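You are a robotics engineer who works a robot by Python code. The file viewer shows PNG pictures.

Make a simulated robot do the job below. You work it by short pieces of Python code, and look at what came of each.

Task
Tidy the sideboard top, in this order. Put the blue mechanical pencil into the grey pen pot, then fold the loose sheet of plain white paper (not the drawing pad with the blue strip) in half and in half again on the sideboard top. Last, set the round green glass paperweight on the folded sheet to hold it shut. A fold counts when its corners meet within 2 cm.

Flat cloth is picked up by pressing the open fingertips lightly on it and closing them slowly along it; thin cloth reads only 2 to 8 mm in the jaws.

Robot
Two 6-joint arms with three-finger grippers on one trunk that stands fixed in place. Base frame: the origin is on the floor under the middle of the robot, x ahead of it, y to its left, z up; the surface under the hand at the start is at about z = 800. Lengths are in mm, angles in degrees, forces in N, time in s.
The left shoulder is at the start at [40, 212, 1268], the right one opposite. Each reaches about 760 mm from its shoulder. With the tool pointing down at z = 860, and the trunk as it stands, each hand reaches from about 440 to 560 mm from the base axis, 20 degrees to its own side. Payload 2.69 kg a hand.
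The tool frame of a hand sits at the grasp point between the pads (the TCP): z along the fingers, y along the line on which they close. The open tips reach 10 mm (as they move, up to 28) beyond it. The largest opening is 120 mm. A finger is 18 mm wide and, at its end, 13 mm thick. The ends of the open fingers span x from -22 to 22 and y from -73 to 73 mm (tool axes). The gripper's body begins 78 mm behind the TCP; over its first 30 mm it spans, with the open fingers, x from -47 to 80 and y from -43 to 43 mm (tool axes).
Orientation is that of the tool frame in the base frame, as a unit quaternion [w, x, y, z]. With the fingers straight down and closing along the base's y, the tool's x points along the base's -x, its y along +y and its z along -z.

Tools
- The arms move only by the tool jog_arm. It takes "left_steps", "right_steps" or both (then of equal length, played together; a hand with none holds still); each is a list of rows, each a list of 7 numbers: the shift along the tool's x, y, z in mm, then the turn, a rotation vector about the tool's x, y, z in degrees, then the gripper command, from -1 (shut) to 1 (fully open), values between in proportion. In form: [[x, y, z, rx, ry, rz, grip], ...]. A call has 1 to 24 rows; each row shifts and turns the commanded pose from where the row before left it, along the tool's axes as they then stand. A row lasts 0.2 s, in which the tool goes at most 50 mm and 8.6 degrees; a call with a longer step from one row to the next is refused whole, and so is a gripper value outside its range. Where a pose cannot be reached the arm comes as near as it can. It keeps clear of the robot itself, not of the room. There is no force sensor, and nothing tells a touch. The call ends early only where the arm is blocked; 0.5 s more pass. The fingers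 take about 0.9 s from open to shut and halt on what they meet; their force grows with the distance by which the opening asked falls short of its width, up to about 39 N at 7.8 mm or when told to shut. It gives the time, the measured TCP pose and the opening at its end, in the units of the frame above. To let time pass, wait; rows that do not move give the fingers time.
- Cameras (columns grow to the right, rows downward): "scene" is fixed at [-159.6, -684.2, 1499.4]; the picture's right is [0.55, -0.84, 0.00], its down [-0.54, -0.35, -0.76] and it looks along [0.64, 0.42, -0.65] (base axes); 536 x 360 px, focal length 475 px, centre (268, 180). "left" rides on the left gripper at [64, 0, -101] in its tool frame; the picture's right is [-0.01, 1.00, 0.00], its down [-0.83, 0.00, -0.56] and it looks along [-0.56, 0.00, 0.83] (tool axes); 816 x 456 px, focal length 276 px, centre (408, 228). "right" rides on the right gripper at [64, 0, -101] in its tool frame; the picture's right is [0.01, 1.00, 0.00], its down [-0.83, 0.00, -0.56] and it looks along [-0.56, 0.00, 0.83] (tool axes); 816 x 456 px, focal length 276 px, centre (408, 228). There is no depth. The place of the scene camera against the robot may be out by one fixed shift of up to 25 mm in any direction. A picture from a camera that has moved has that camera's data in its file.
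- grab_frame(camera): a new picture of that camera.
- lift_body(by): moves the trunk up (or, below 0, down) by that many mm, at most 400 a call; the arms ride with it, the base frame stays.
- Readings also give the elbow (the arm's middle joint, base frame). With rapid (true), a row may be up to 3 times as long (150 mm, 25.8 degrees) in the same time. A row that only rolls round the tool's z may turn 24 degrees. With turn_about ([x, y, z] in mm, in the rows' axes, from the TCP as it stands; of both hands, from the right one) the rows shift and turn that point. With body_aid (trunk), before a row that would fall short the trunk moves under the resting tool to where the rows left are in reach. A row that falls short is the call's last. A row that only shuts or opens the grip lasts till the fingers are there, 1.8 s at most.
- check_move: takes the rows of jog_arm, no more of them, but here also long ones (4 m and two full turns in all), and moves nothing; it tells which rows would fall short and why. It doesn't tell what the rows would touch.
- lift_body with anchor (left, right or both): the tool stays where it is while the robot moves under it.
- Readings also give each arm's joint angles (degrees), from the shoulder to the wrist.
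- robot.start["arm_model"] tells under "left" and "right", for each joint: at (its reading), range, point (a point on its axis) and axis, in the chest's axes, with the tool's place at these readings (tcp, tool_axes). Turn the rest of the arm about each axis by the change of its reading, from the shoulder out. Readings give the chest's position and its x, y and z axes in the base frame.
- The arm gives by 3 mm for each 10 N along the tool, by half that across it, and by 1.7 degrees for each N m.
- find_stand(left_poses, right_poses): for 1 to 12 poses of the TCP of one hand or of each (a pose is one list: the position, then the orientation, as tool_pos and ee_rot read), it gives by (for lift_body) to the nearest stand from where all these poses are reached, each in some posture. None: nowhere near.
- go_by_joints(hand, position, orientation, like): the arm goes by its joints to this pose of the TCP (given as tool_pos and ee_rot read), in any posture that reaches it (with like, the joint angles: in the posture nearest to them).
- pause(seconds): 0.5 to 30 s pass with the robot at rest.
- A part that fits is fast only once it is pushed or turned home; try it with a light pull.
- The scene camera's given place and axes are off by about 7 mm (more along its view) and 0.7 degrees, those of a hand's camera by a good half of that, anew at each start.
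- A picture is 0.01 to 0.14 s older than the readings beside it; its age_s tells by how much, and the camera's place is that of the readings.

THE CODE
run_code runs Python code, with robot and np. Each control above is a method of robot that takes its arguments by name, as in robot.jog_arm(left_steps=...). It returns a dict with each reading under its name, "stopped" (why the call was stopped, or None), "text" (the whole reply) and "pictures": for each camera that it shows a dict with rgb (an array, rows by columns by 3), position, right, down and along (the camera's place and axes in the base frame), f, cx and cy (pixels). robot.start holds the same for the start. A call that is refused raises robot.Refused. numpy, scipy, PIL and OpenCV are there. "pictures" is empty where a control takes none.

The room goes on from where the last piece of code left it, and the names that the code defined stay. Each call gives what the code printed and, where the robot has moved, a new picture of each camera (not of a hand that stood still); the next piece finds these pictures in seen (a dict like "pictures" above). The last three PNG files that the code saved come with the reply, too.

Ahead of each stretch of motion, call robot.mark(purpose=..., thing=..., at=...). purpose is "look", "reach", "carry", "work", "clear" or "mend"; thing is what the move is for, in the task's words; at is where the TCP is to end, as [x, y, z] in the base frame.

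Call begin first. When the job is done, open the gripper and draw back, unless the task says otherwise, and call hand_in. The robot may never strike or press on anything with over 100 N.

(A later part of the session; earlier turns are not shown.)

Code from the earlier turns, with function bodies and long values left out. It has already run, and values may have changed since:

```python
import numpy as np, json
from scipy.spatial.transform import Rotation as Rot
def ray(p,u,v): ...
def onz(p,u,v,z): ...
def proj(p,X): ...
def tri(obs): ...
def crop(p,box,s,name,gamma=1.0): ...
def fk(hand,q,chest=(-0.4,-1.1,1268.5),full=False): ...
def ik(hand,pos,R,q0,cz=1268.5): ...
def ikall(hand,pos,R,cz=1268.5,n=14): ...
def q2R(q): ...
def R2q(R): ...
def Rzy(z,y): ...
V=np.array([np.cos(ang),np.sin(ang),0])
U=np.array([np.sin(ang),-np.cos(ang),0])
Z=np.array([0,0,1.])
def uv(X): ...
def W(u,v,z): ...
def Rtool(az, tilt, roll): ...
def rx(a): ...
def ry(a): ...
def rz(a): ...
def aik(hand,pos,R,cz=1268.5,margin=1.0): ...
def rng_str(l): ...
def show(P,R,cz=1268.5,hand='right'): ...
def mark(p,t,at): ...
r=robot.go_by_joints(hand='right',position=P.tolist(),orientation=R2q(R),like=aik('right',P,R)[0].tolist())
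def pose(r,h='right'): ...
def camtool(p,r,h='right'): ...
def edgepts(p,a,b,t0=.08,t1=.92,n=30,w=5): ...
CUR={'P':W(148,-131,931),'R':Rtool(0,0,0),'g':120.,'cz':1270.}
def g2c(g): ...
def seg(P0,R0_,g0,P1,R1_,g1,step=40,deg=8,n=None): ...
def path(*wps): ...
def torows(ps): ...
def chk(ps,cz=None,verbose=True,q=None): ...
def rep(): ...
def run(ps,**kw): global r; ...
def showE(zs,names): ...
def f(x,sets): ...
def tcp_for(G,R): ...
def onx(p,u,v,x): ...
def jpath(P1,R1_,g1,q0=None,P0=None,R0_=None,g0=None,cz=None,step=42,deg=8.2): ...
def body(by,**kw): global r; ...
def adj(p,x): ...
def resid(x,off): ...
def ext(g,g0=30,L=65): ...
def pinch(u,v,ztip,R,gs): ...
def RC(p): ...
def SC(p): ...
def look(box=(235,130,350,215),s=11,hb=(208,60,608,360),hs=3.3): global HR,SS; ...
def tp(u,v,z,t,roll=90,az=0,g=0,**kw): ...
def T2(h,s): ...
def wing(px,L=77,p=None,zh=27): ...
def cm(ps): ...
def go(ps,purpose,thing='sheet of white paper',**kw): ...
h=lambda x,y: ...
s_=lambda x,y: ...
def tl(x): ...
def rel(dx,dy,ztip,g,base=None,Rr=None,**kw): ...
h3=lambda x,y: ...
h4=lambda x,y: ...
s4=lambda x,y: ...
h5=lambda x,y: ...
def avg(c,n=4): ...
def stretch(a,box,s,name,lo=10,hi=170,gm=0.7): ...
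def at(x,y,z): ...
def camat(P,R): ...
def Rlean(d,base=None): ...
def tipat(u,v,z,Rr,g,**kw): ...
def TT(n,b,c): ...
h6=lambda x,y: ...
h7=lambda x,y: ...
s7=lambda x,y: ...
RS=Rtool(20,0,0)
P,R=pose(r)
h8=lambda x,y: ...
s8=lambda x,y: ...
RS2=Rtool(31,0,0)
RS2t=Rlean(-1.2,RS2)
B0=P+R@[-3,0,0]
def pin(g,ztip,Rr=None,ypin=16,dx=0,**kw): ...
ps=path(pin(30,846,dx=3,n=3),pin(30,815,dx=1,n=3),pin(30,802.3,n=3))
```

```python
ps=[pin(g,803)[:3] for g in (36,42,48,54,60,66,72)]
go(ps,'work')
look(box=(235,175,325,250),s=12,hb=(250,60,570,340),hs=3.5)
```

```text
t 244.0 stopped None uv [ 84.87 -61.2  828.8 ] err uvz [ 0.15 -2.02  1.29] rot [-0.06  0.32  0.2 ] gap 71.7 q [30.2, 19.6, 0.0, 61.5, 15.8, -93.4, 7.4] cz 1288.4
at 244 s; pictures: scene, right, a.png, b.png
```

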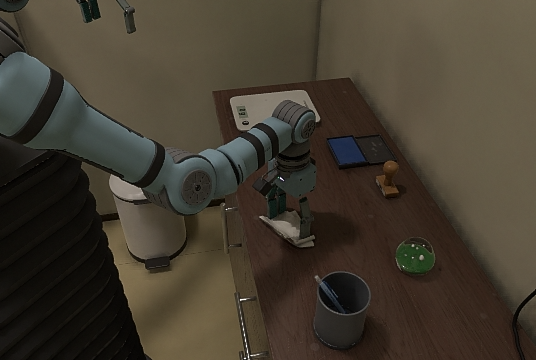

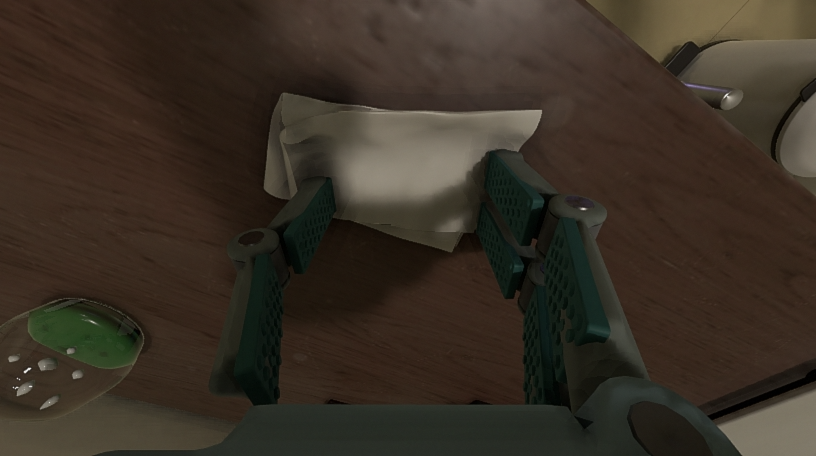

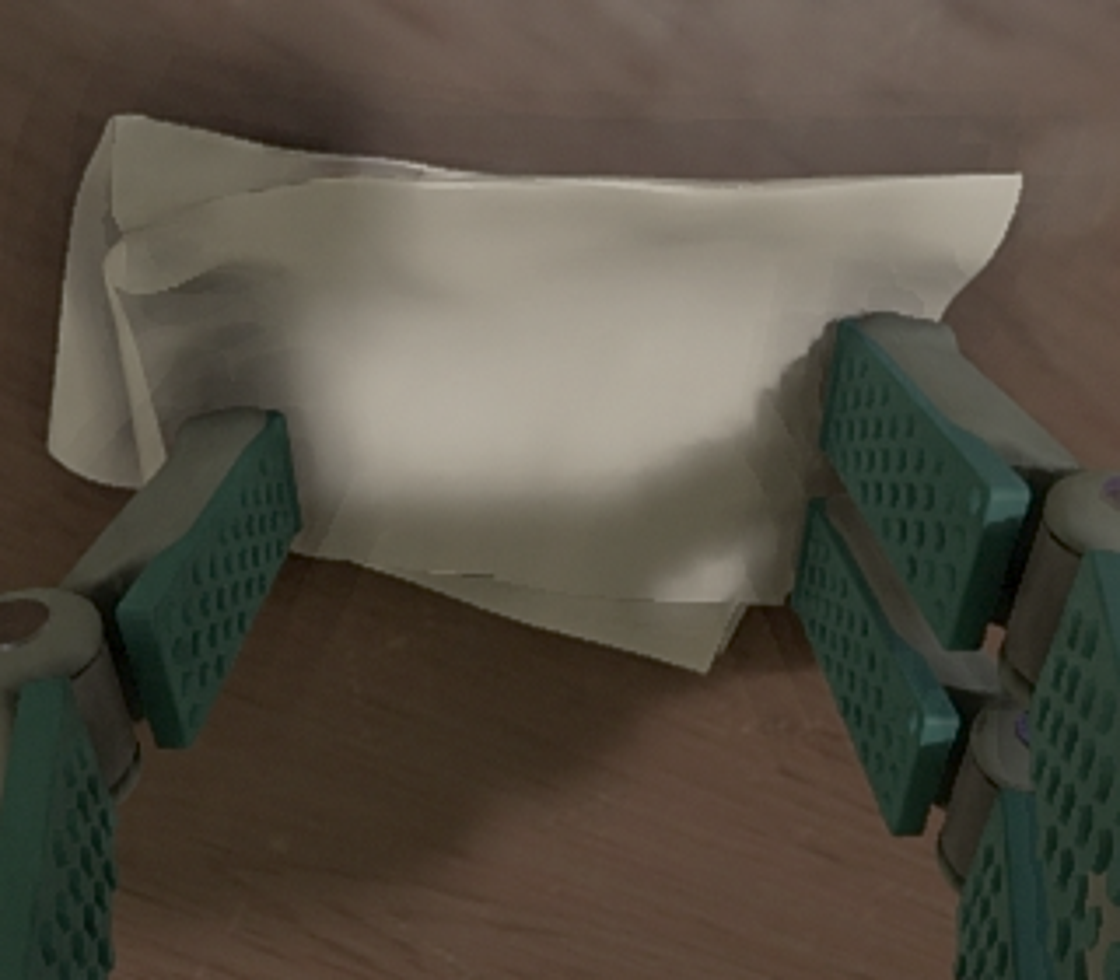

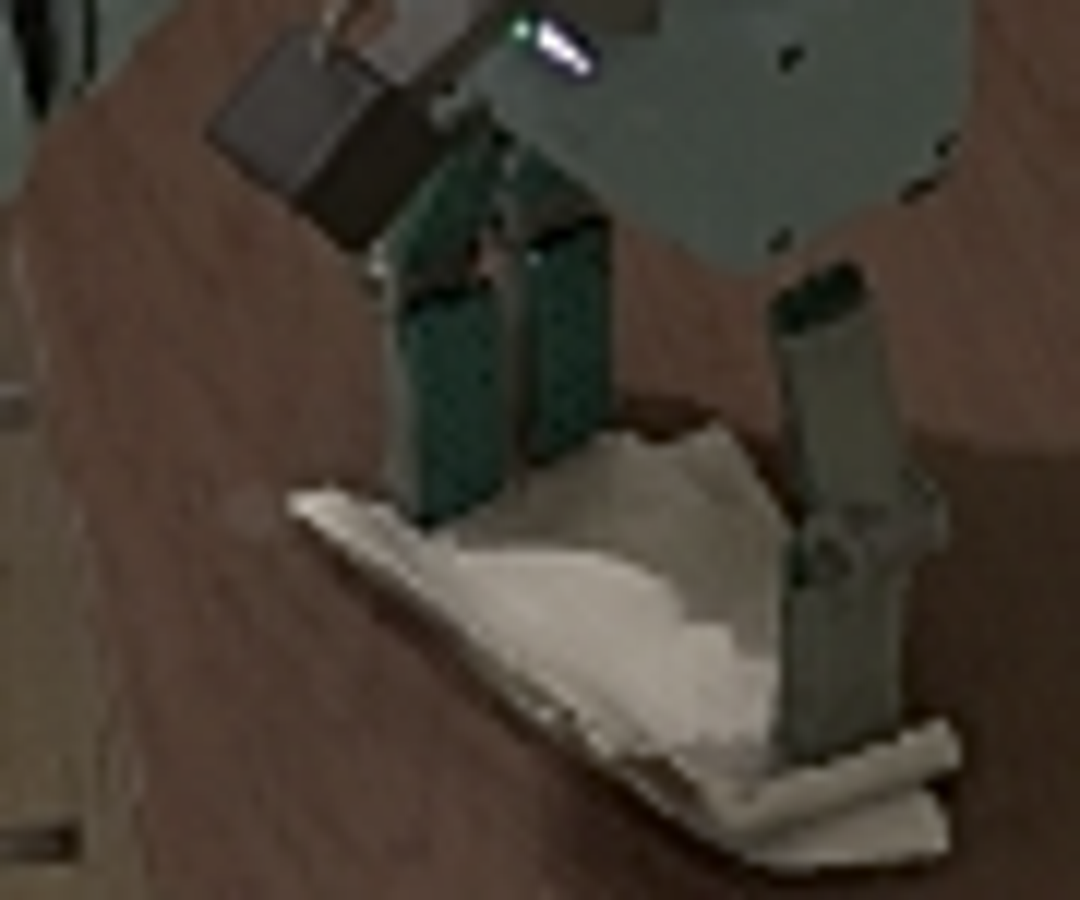

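```python
print(CUR)
HR=robot.grab_frame(camera='right'); SS=robot.grab_frame(camera='scene')
print(HR.keys())
from PIL import Image
Image.fromarray(HR['pictures']['right']['rgb']).resize((1632,912),Image.LANCZOS).save('a.png')
Image.fromarray(SS['pictures']['scene']['rgb']).resize((1608,1080),Image.LANCZOS).save('b.png')
```

```text
{'P': array([ 436.8 , -358.94,  827.51]), 'R': array([[-0.96,  0.29, -0.01],
       [ 0.29,  0.96, -0.02],
       [ 0.  , -0.02, -1.  ]]), 'g': 72, 'cz': 1288.4}
dict_keys(['stopped', 'text', 'taken', 'pictures'])
at 244 s; pictures: a.png, b.png
```

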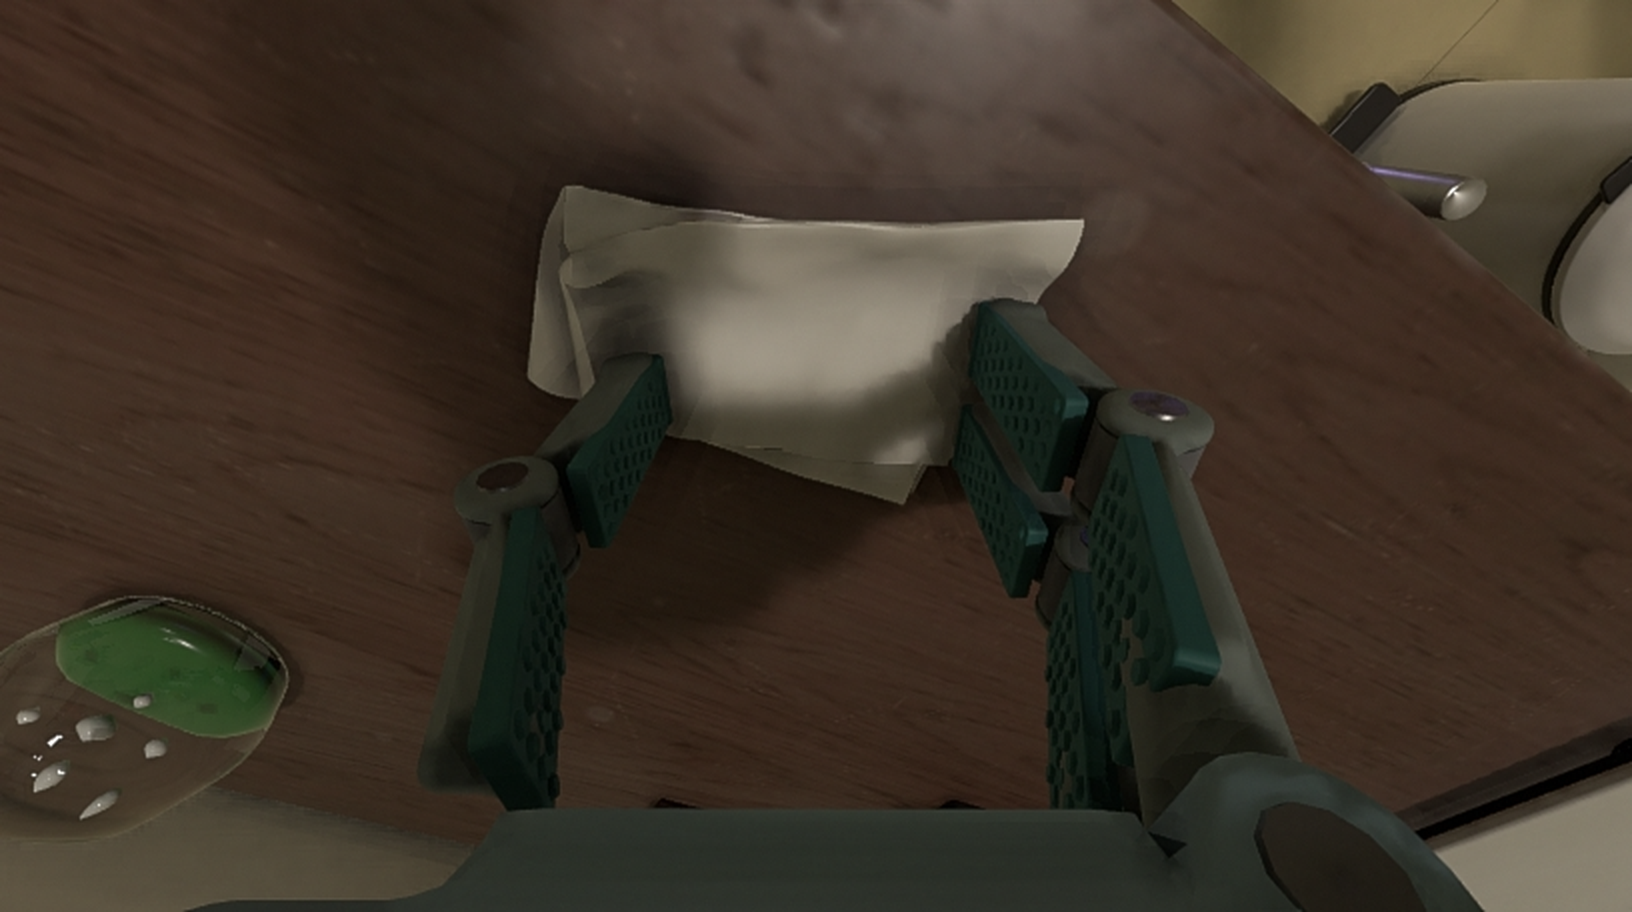

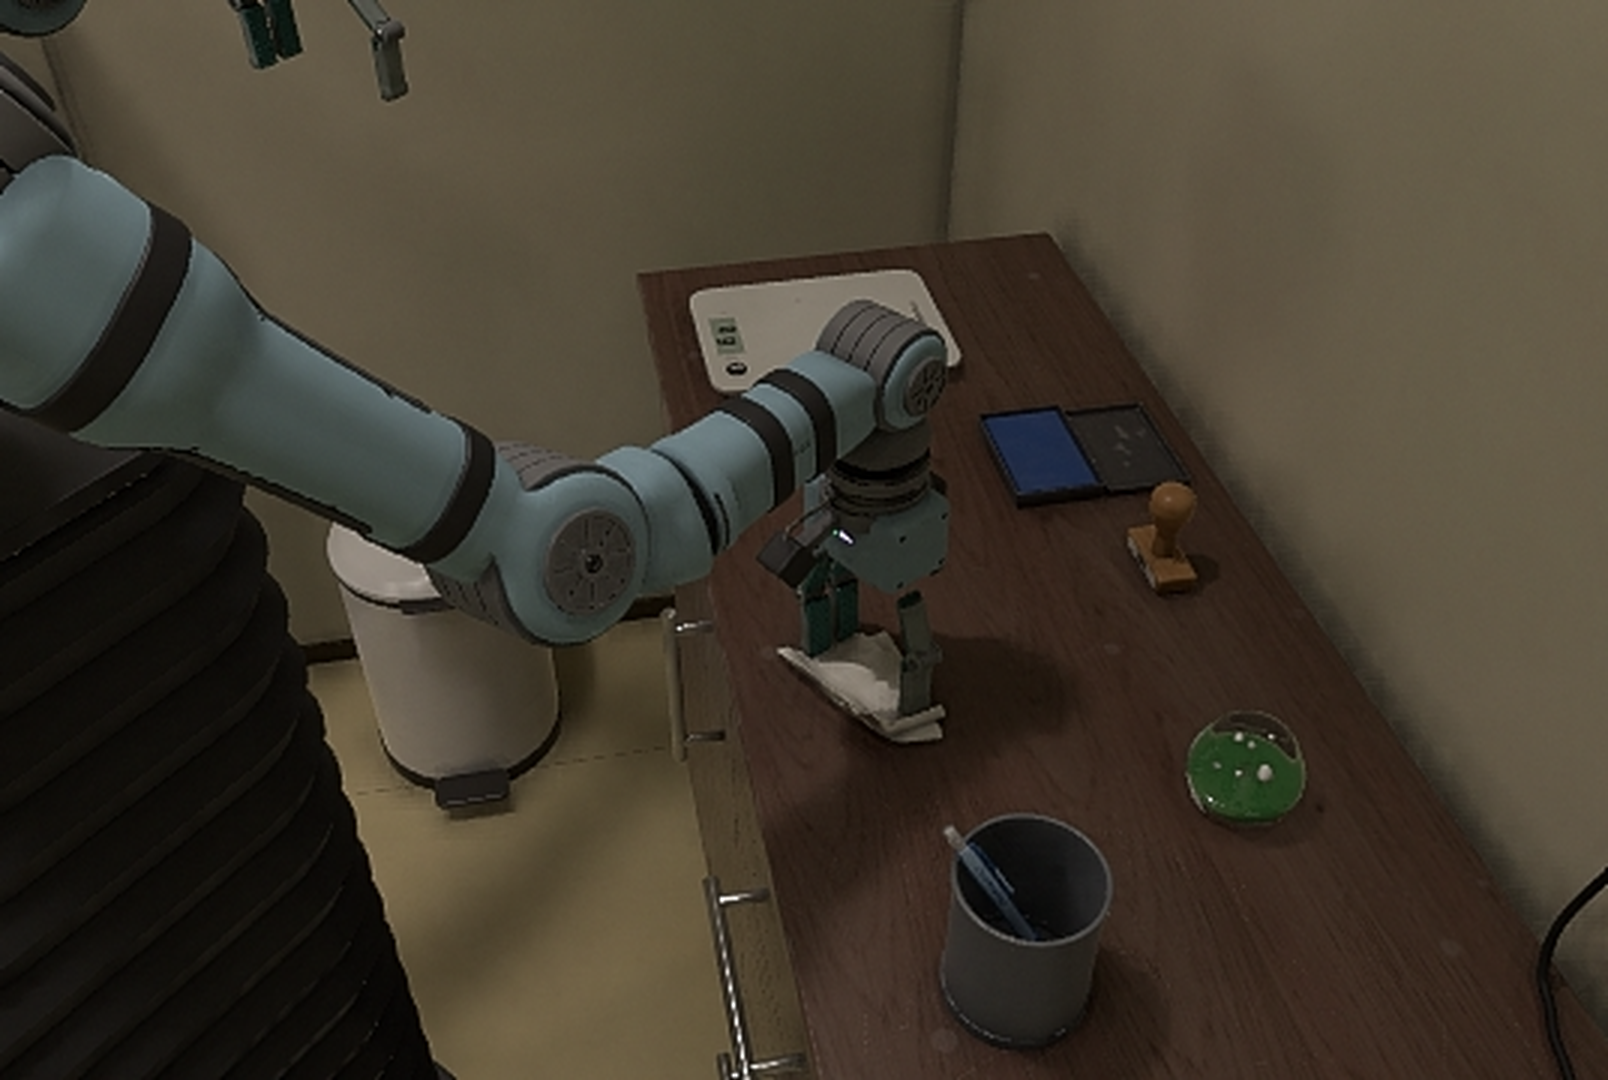

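```python
look(box=(250,195,330,260),s=16,hb=(250,75,560,275),hs=5)
print(r['text'])
```

```text
time: 244.0
left_tool_pos: [551.7, 213.4, 1058.3]
left_ee_rot: [0.0, -0.001, 1.0, 0.0]
left_finger_gap: 120.3
left_joint angles: [68.3, 0.0, 0.0, 46.1, 0.0, -114.4, 0.0]
left_elbow: [320.7, 213.2, 1204.8]
right_tool_pos: [435.4, -360.4, 828.8]
right_ee_rot: [-0.004, 0.146, 0.989, -0.009]
right_finger_gap: 71.7
right_joint angles: [30.2, 19.6, 0.0, 61.5, 15.8, -93.4, 7.4]
right_elbow: [203.5, -310.4, 1063.2]
right joints allow a turn about the tool's z of: [160.0, -180.0]
trunk travel left (down, up): [-415.0, 82.0]
chest position: [-0.6, -0.5, 1288.4]
chest axes: [[1.0, 0.0, -0.0001], [0.0, 1.0, 0.0], [0.0001, 0.0, 1.0]]
at 244 s; pictures: a.png, b.png
```

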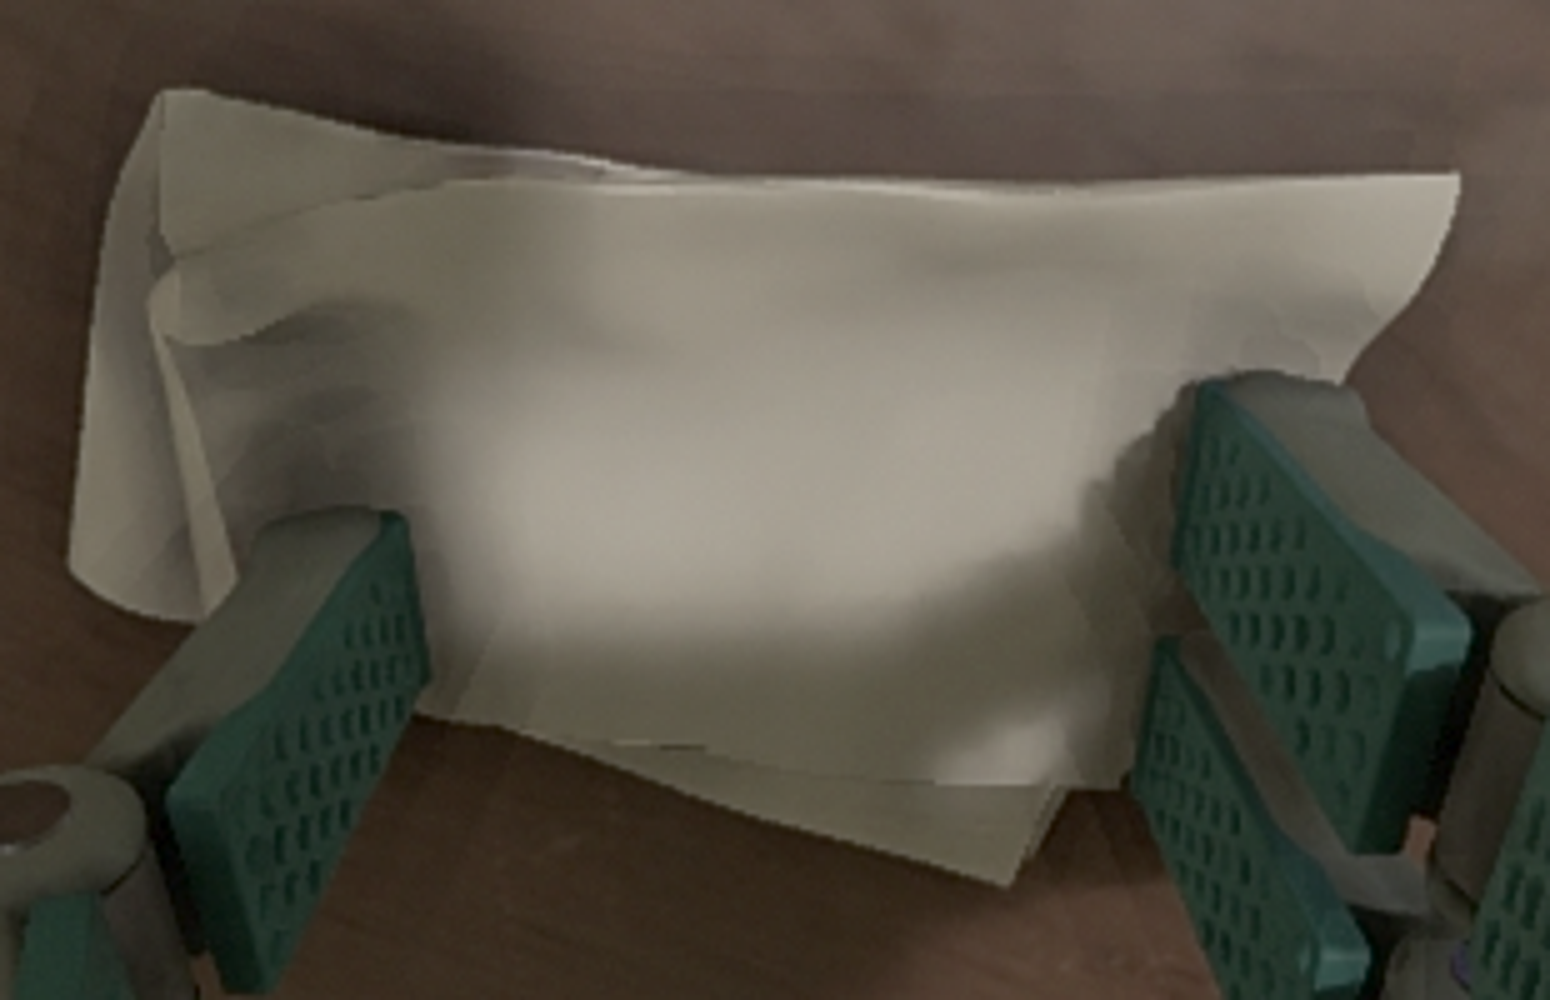

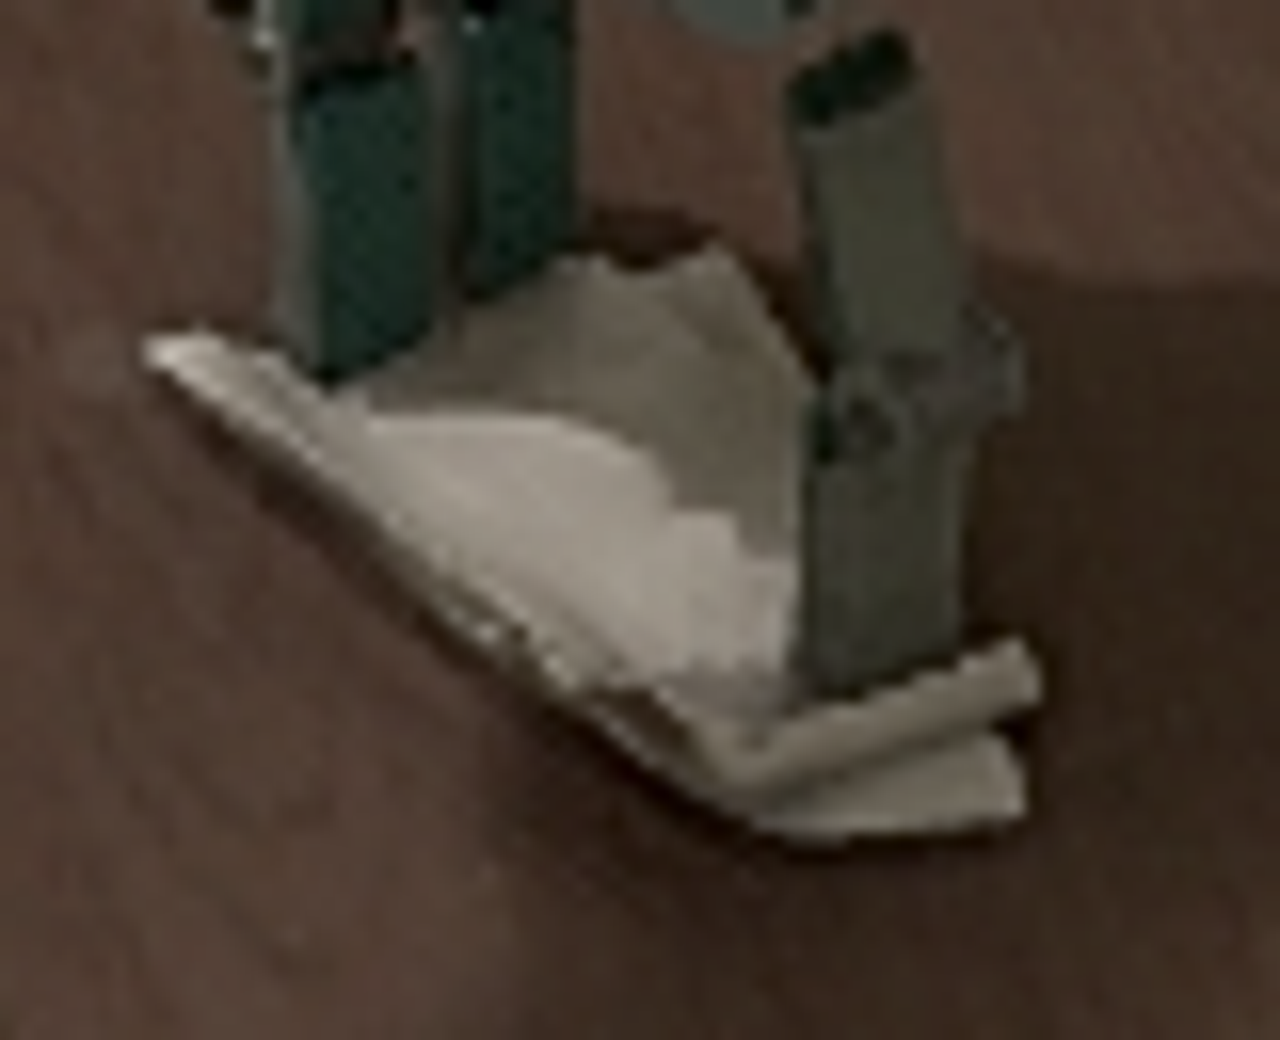

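```python
P,R=pose(r)
def H(x,y,b=(250,75),s=5): return (b[0]+x/s-0.5,b[1]+y/s-0.5)
def S(x,y,b=(250,195),s=16): return (b[0]+x/s-0.5,b[1]+y/s-0.5)
TT('bot open',H(1008,885),S(715,245))
TT('bot crease',H(70,570),S(1025,810))
TT('curl',H(225,590),S(1025,645))
TT('fold open',H(1460,175),S(150,350))
TT('fold crease',H(165,92),S(570,690))
TT('fold crease',H(165,92),S(620,690))
TT('top edge',H(1130,790),S(570,258))
TT('curl base',H(160,310),S(740,770))
for n,p in dict(a=(1130,790),b=(1060,787),c=(940,782),d=(700,748),e=(420,712)).items():
    for z in (804,812): print(n,z,R.T@(onz(RC(HR),*H(*p),z)-P))
a=avg('right',6); stretch(a,(250,75,420,235),7,'a.png',lo=20,hi=150,gm=0.9)
b=avg('scene',8); stretch(b,(250,195,330,260),16,'b.png',lo=10,hi=170,gm=0.8)
```

```text
bot open [ 98.29 -26.91 813.7 ] [1.2, 1.2] [-29.32  22.65  14.52]
bot crease [ 117.09 -123.27  808.8 ] [1.0, 1.0] [  4.49 -69.39  21.34]
curl [ 115.1  -107.41  814.88] [7.8, 7.8] [ -1.99 -54.92  14.96]
fold open [ 23.08 -43.92 823.98] [0.4, 0.4] [43.88 46.87  4.16]
fold crease [  61.59 -119.75  836.32] [0.3, 0.3] [ 50.29 -38.15  -6.53]
fold crease [  64.98 -120.19  834.71] [3.0, 3.0] [ 47.6  -40.26  -4.9 ]
top edge [ 80.38 -25.23 814.17] [0.3, 0.3] [-14.87  33.36  13.92]
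curl base [  82.58 -120.51  819.54] [0.3, 0.3] [ 32.64 -49.36  10.37]
a 804 [-22.28  36.43  24.  ]
a 812 [-16.77  34.04  16.07]
b 804 [-21.96  28.83  24.14]
b 812 [-16.47  26.94  16.2 ]
c 804 [-21.41  15.83  24.39]
c 812 [-15.96  14.77  16.44]
d 804 [-17.24 -10.    24.9 ]
d 812 [-12.06  -9.38  16.92]
e 804 [-12.97 -39.36  25.48]
e 812 [ -8.06 -36.84  17.46]
at 244 s; pictures: a.png, b.png
```

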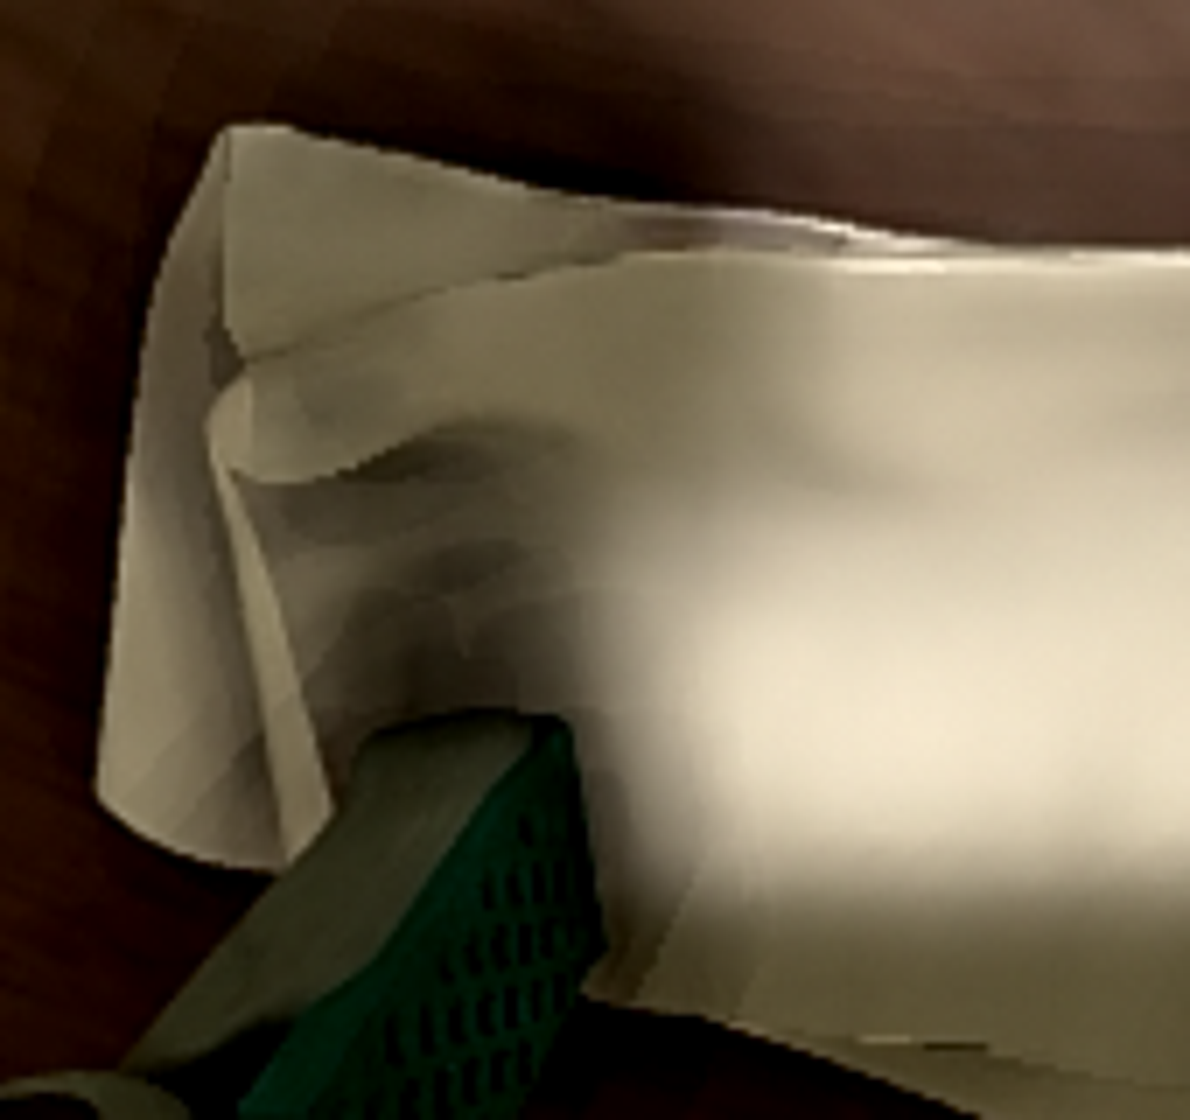

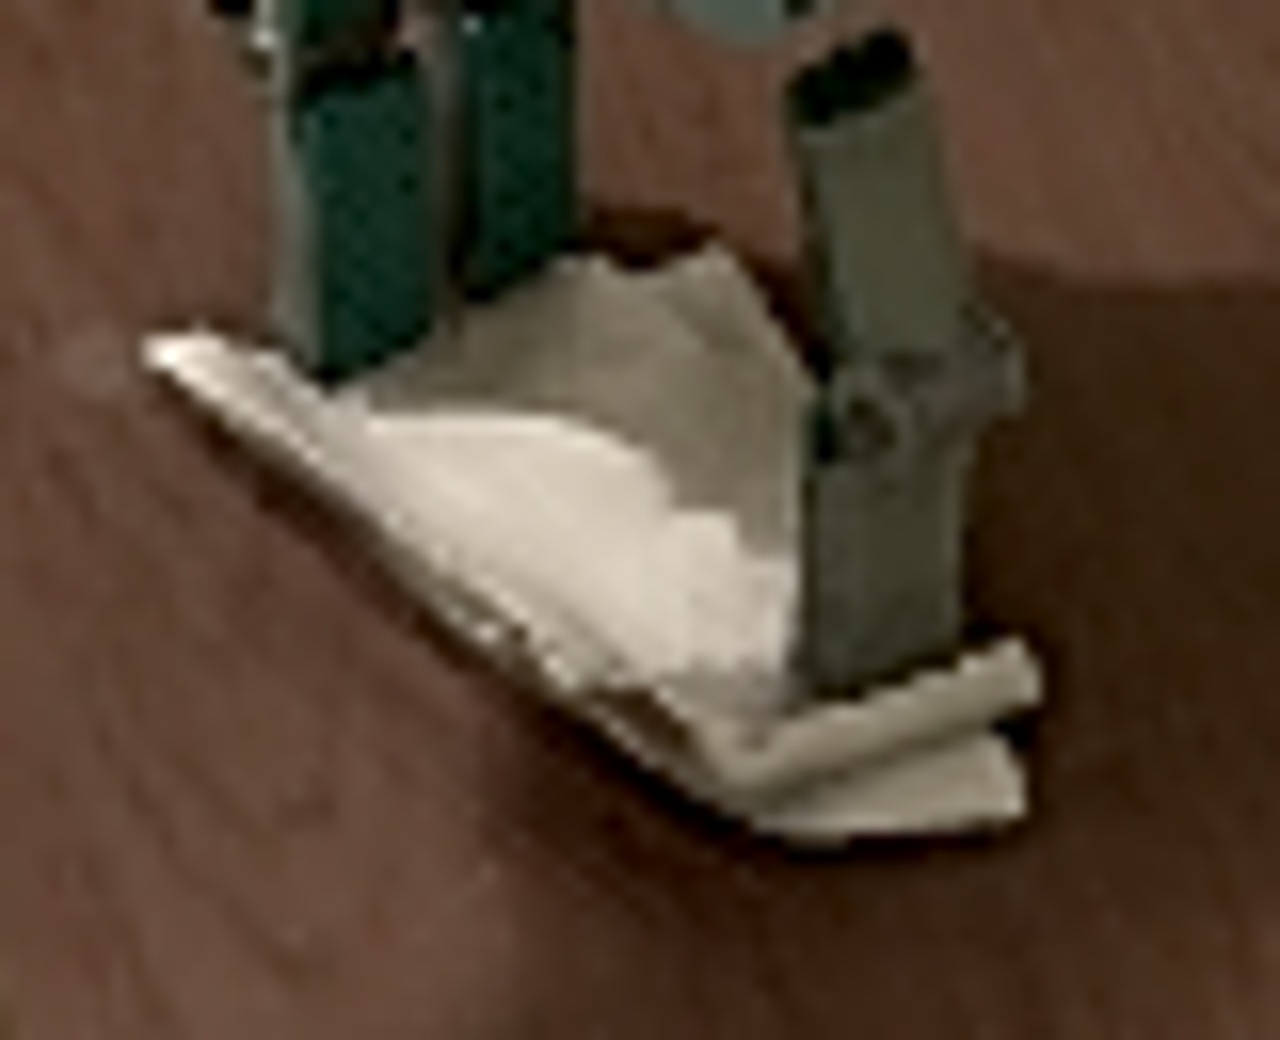

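```python
Bo=W(98.3,-26.9,813.7)
R31=Rtool(31,0,0); P0=CUR['P'].copy()
RN=Rtool(3,0,180)
# pin: single finger (-y side) inner face 9 mm in from the open edge, covering 8 mm of the strip
def pinpose(pt,g,zp,zd,Rb,roll=0,**kw):
    # pt: world xy of the middle of the single finger's inner face; zp, zd: commanded tip heights of pin and stroking fingers
    d=np.degrees(np.arctan2(zd-zp,g+13)); Rr=Rlean(d,Rb)@Rot.from_euler('y',roll,degrees=True).as_matrix()
    tip=Rr@[0,-g/2,ext(g)]; mid=Rr@[0,-g/2-6.5,ext(g)]
    Pp=np.array([pt[0]-tip[0],pt[1]-tip[1],zp-mid[2]])
    return (Pp,Rr,g,kw)
e_=U*-0.191+V*0.982; n_=U*-0.982+V*-0.191
pt=Bo-9*e_-1*n_
pre=pinpose(pt,32,856,856,RN)
print(uv(pre[0]))
Pm=P0+R31[:,1]*4; Pm[2]=845+ext(55)
ps=path((P0+Z*5,R31,72,dict(n=1)),(Pm,R31,55,dict(n=2)),(pre[0],R31,40,dict(n=1)))
Rl=ps[-1][1]
for k in range(1,8): ps.append((pre[0],R31@Rot.from_euler('z',-152*k/7,degrees=True).as_matrix(),40-8*k/7))
print(np.round(ps[-1][1]-RN,3))
print(chk(ps))
print(np.round(torows(ps),2))
print(robot.check_move(right_steps=torows(ps))['text'])
```

```text
[101.84 -51.53 883.99]
[[-0. -0.  0.]
 [-0.  0.  0.]
 [ 0.  0.  0.]]
0 [ 84.72 -59.18 832.51] [ 30  20  63  17 -94   8] 1
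1 [ 83.69 -57.47 852.15] [ 30  21  67  18 -98   9] 5
2 [ 82.66 -55.75 871.79] [  30   21   71   18 -103   10] 4
3 [101.84 -51.53 883.99] [  35   22   65   18 -102    8] 6
4 [101.84 -51.53 883.99] [  35   22   65   18 -102  -14] 22
5 [101.84 -51.53 883.99] [  35   22   65   18 -102  -35] 22
6 [101.84 -51.53 883.99] [  35   22   65   18 -102  -57] 22
7 [101.84 -51.53 883.99] [  35   22   65   18 -102  -79] 22
8 [101.84 -51.53 883.99] [  35   22   65   18 -102 -101] 22
9 [101.84 -51.53 883.99] [  35   22   65   18 -102 -122] 22
10 [101.84 -51.53 883.99] [  35   22   65   18 -102 -144] 22
True
[[  0.    -0.1   -5.    -1.2    0.    -0.     0.2 ]
 [ -0.     2.   -19.64  -0.    -0.     0.     0.06]
 [ -0.     2.   -19.64   0.     0.     0.    -0.08]
 [-18.62  -6.25 -12.21   0.     0.     0.    -0.33]
 [  0.     0.     0.     0.     0.   -21.71  -0.35]
 [  0.     0.     0.     0.     0.   -21.71  -0.37]
 [  0.     0.     0.     0.     0.   -21.71  -0.39]
 [  0.     0.     0.     0.     0.   -21.71  -0.41]
 [  0.     0.     0.     0.     0.   -21.71  -0.43]
 [  0.     0.     0.     0.     0.   -21.71  -0.45]
 [  0.     0.     0.     0.     0.   -21.71  -0.47]]
every row is in reach
at 244 s; pictures: scene
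```

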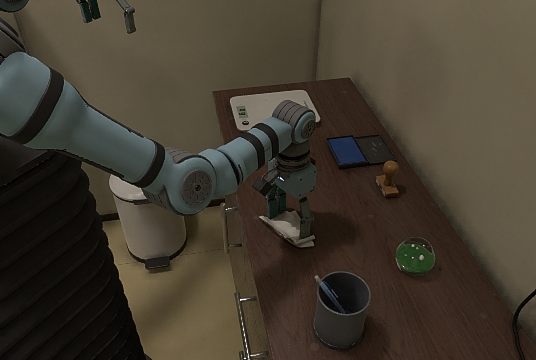

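```python
go(ps,'mend'); look(box=(250,185,335,260),s=15,hb=(258,80,558,300),hs=5)
```

```text
t 246.8 stopped None uv [102.1  -52.22 885.1 ] err uvz [ 0.26 -0.7   1.11] rot [-0.1   0.21  0.33] gap 31.9 q [35.1, 22.0, 0.0, 65.3, 18.3, -102.1, -144.6] cz 1288.4
at 247 s; pictures: scene, right, a.png, b.png
```

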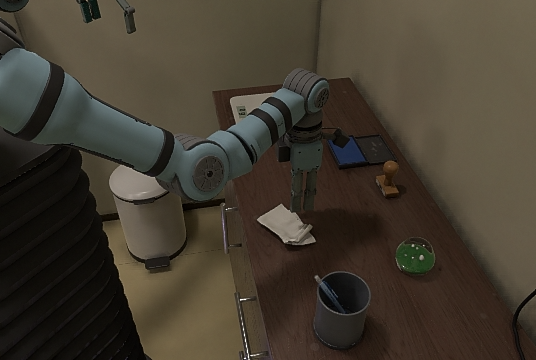

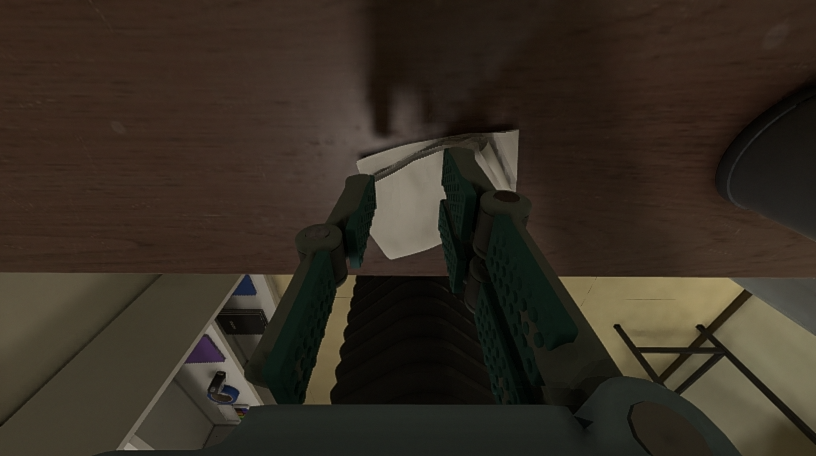

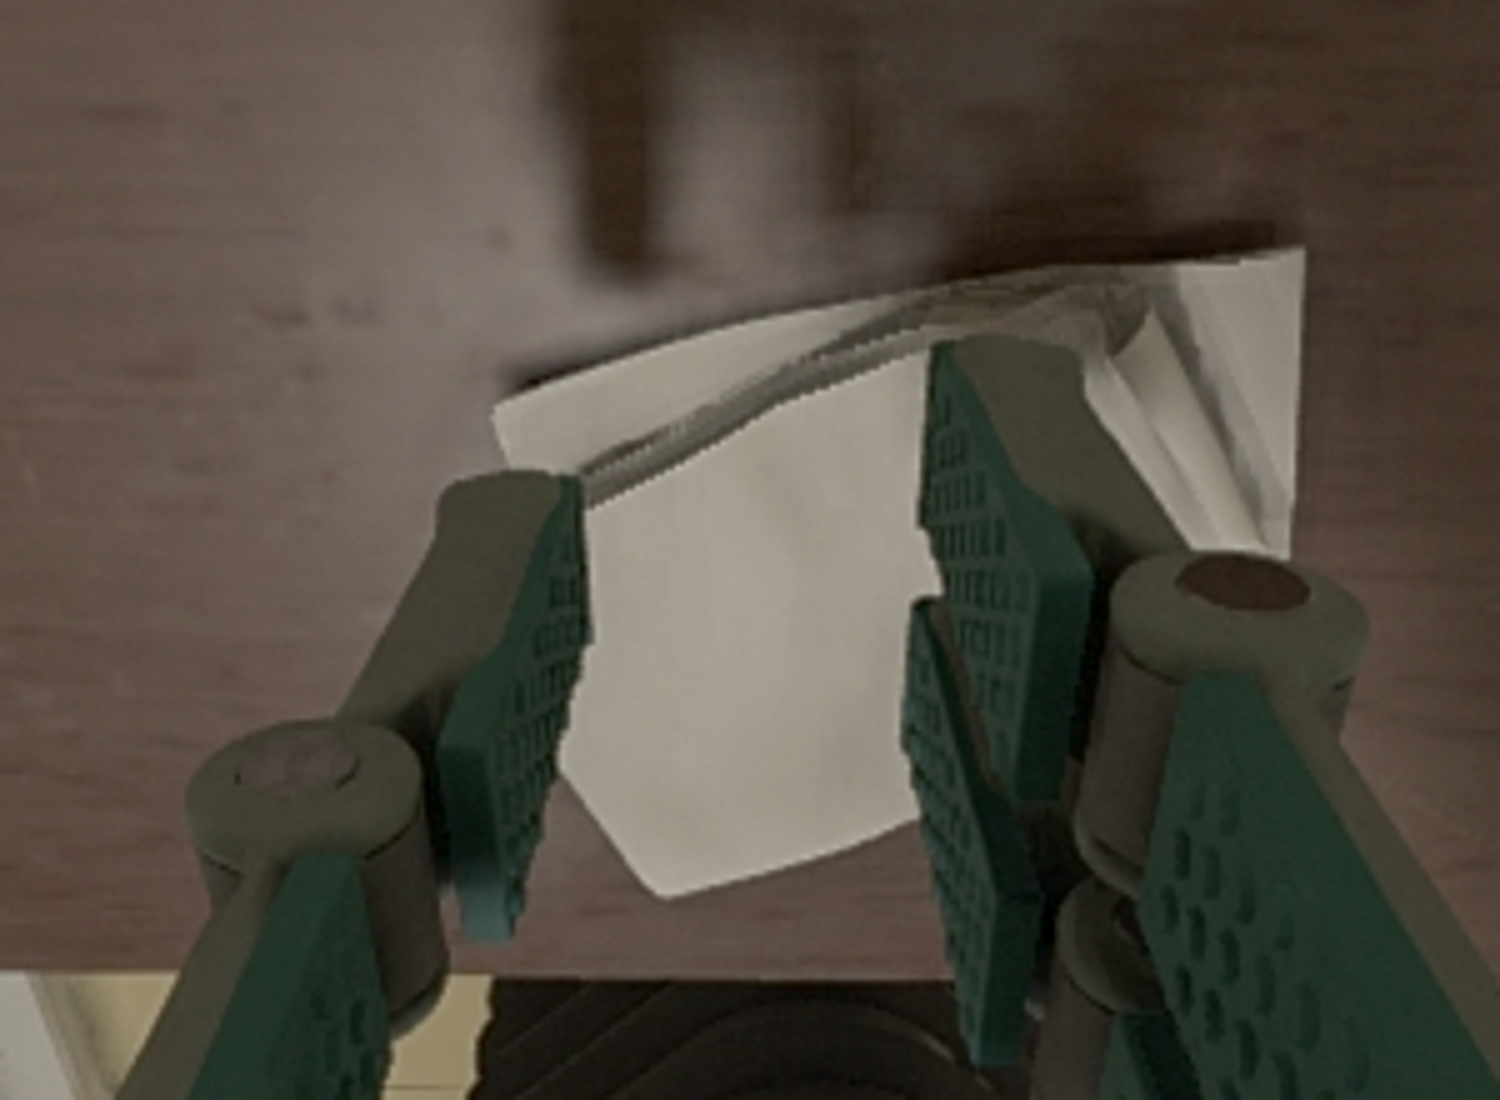

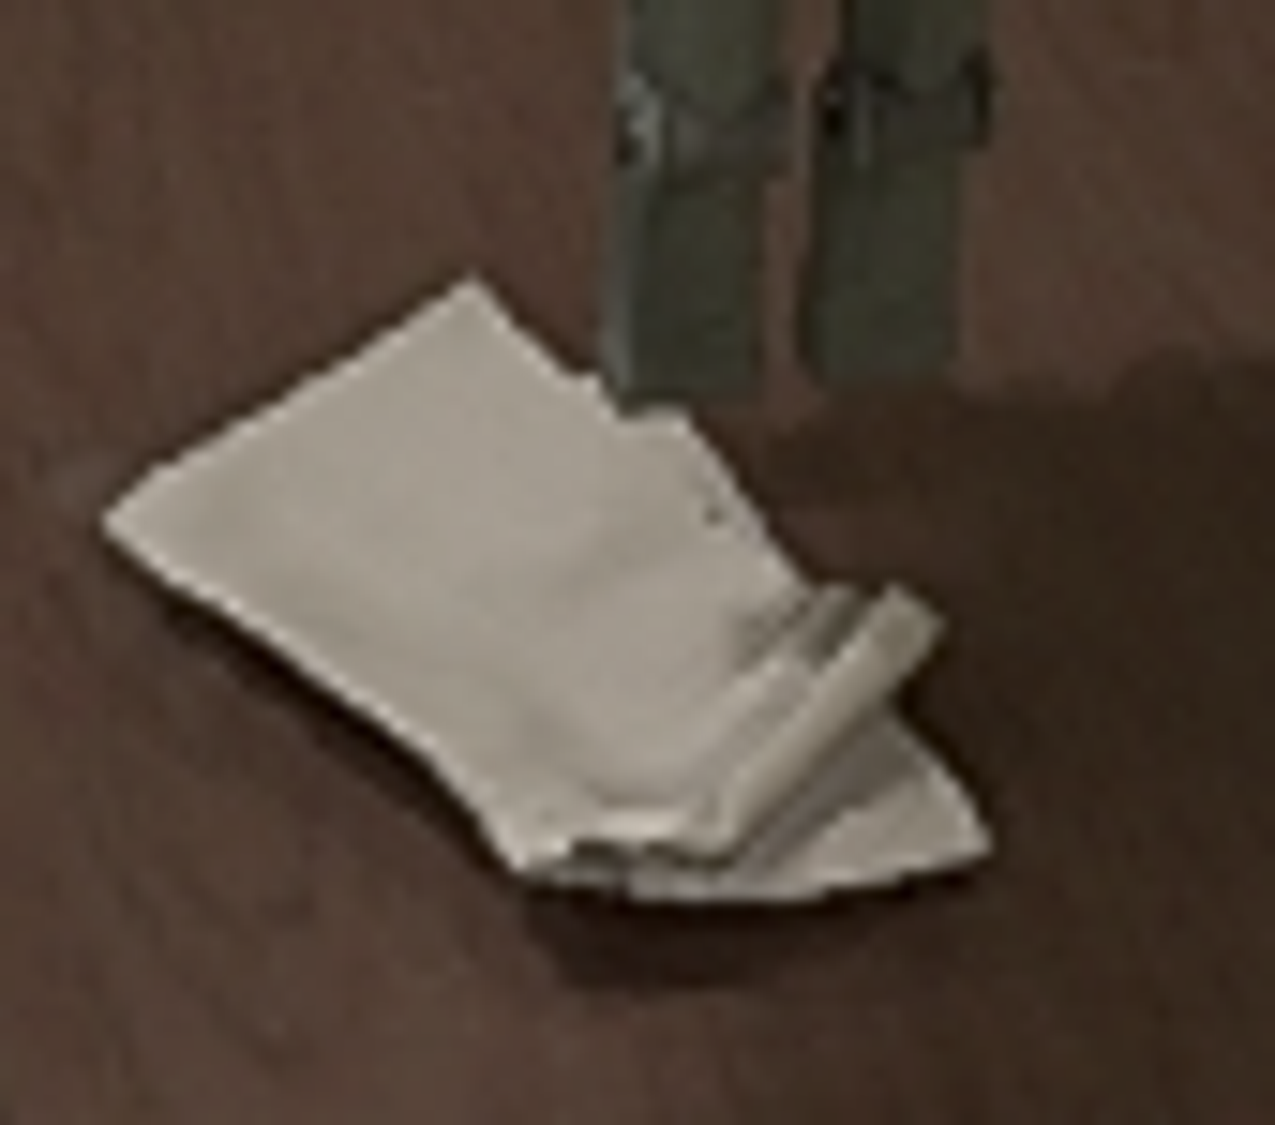

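```python
P,R=pose(r)
hb=(258,80);sb=(250,185)
def HH(x,y): return H(x,y,hb,5)
def SS_(x,y): return S(x,y,sb,15)
TT('Bo',HH(492,410),SS_(682,410))
TT('Bc',HH(1305,247),SS_(995,850))
TT('Fo',HH(662,900),SS_(100,520))
TT('Tc',HH(1153,313),SS_(945,622))
TT('Tc2',HH(1112,360),SS_(895,588))
TT('T4',HH(1085,355),SS_(870,590))
for z in (830,840,850): print(uv(onz(SC(SS),*SS_(472,272),z)), uv(onz(SC(SS),*SS_(595,375),z-15)))
a=avg('right',6); stretch(a,(420,110,540,200),12,'a.png',lo=20,hi=150,gm=0.9)
stretch(a,(340,120,460,210),12,'b.png',lo=20,hi=150,gm=0.9)
```

```text
Bo [100.02 -20.56 805.06] [2.7, 2.7] [  0.05 -31.85  79.99]
Bc [ 124.97 -118.19  813.64] [1.7, 1.7] [19.26 67.08 71.49]
Fo [ 18.39 -42.59 813.82] [1.7, 1.7] [-82.75 -14.59  71.57]
Tc [121.97 -95.65 833.15] [1.4, 1.4] [17.5  44.43 51.95]
Tc2 [116.75 -91.3  835.5 ] [2.0, 2.0] [12.54 39.79 49.61]
T4 [115.18 -88.71 832.28] [3.0, 3.0] [11.13 37.11 52.84]
[ 72.54 -17.02 830.  ] [ 88.81 -24.38 815.  ]
[ 70.44 -27.47 840.  ] [ 86.51 -34.5  825.  ]
[ 68.33 -37.93 850.  ] [ 84.22 -44.62 835.  ]
at 247 s; pictures: a.png, b.png
```

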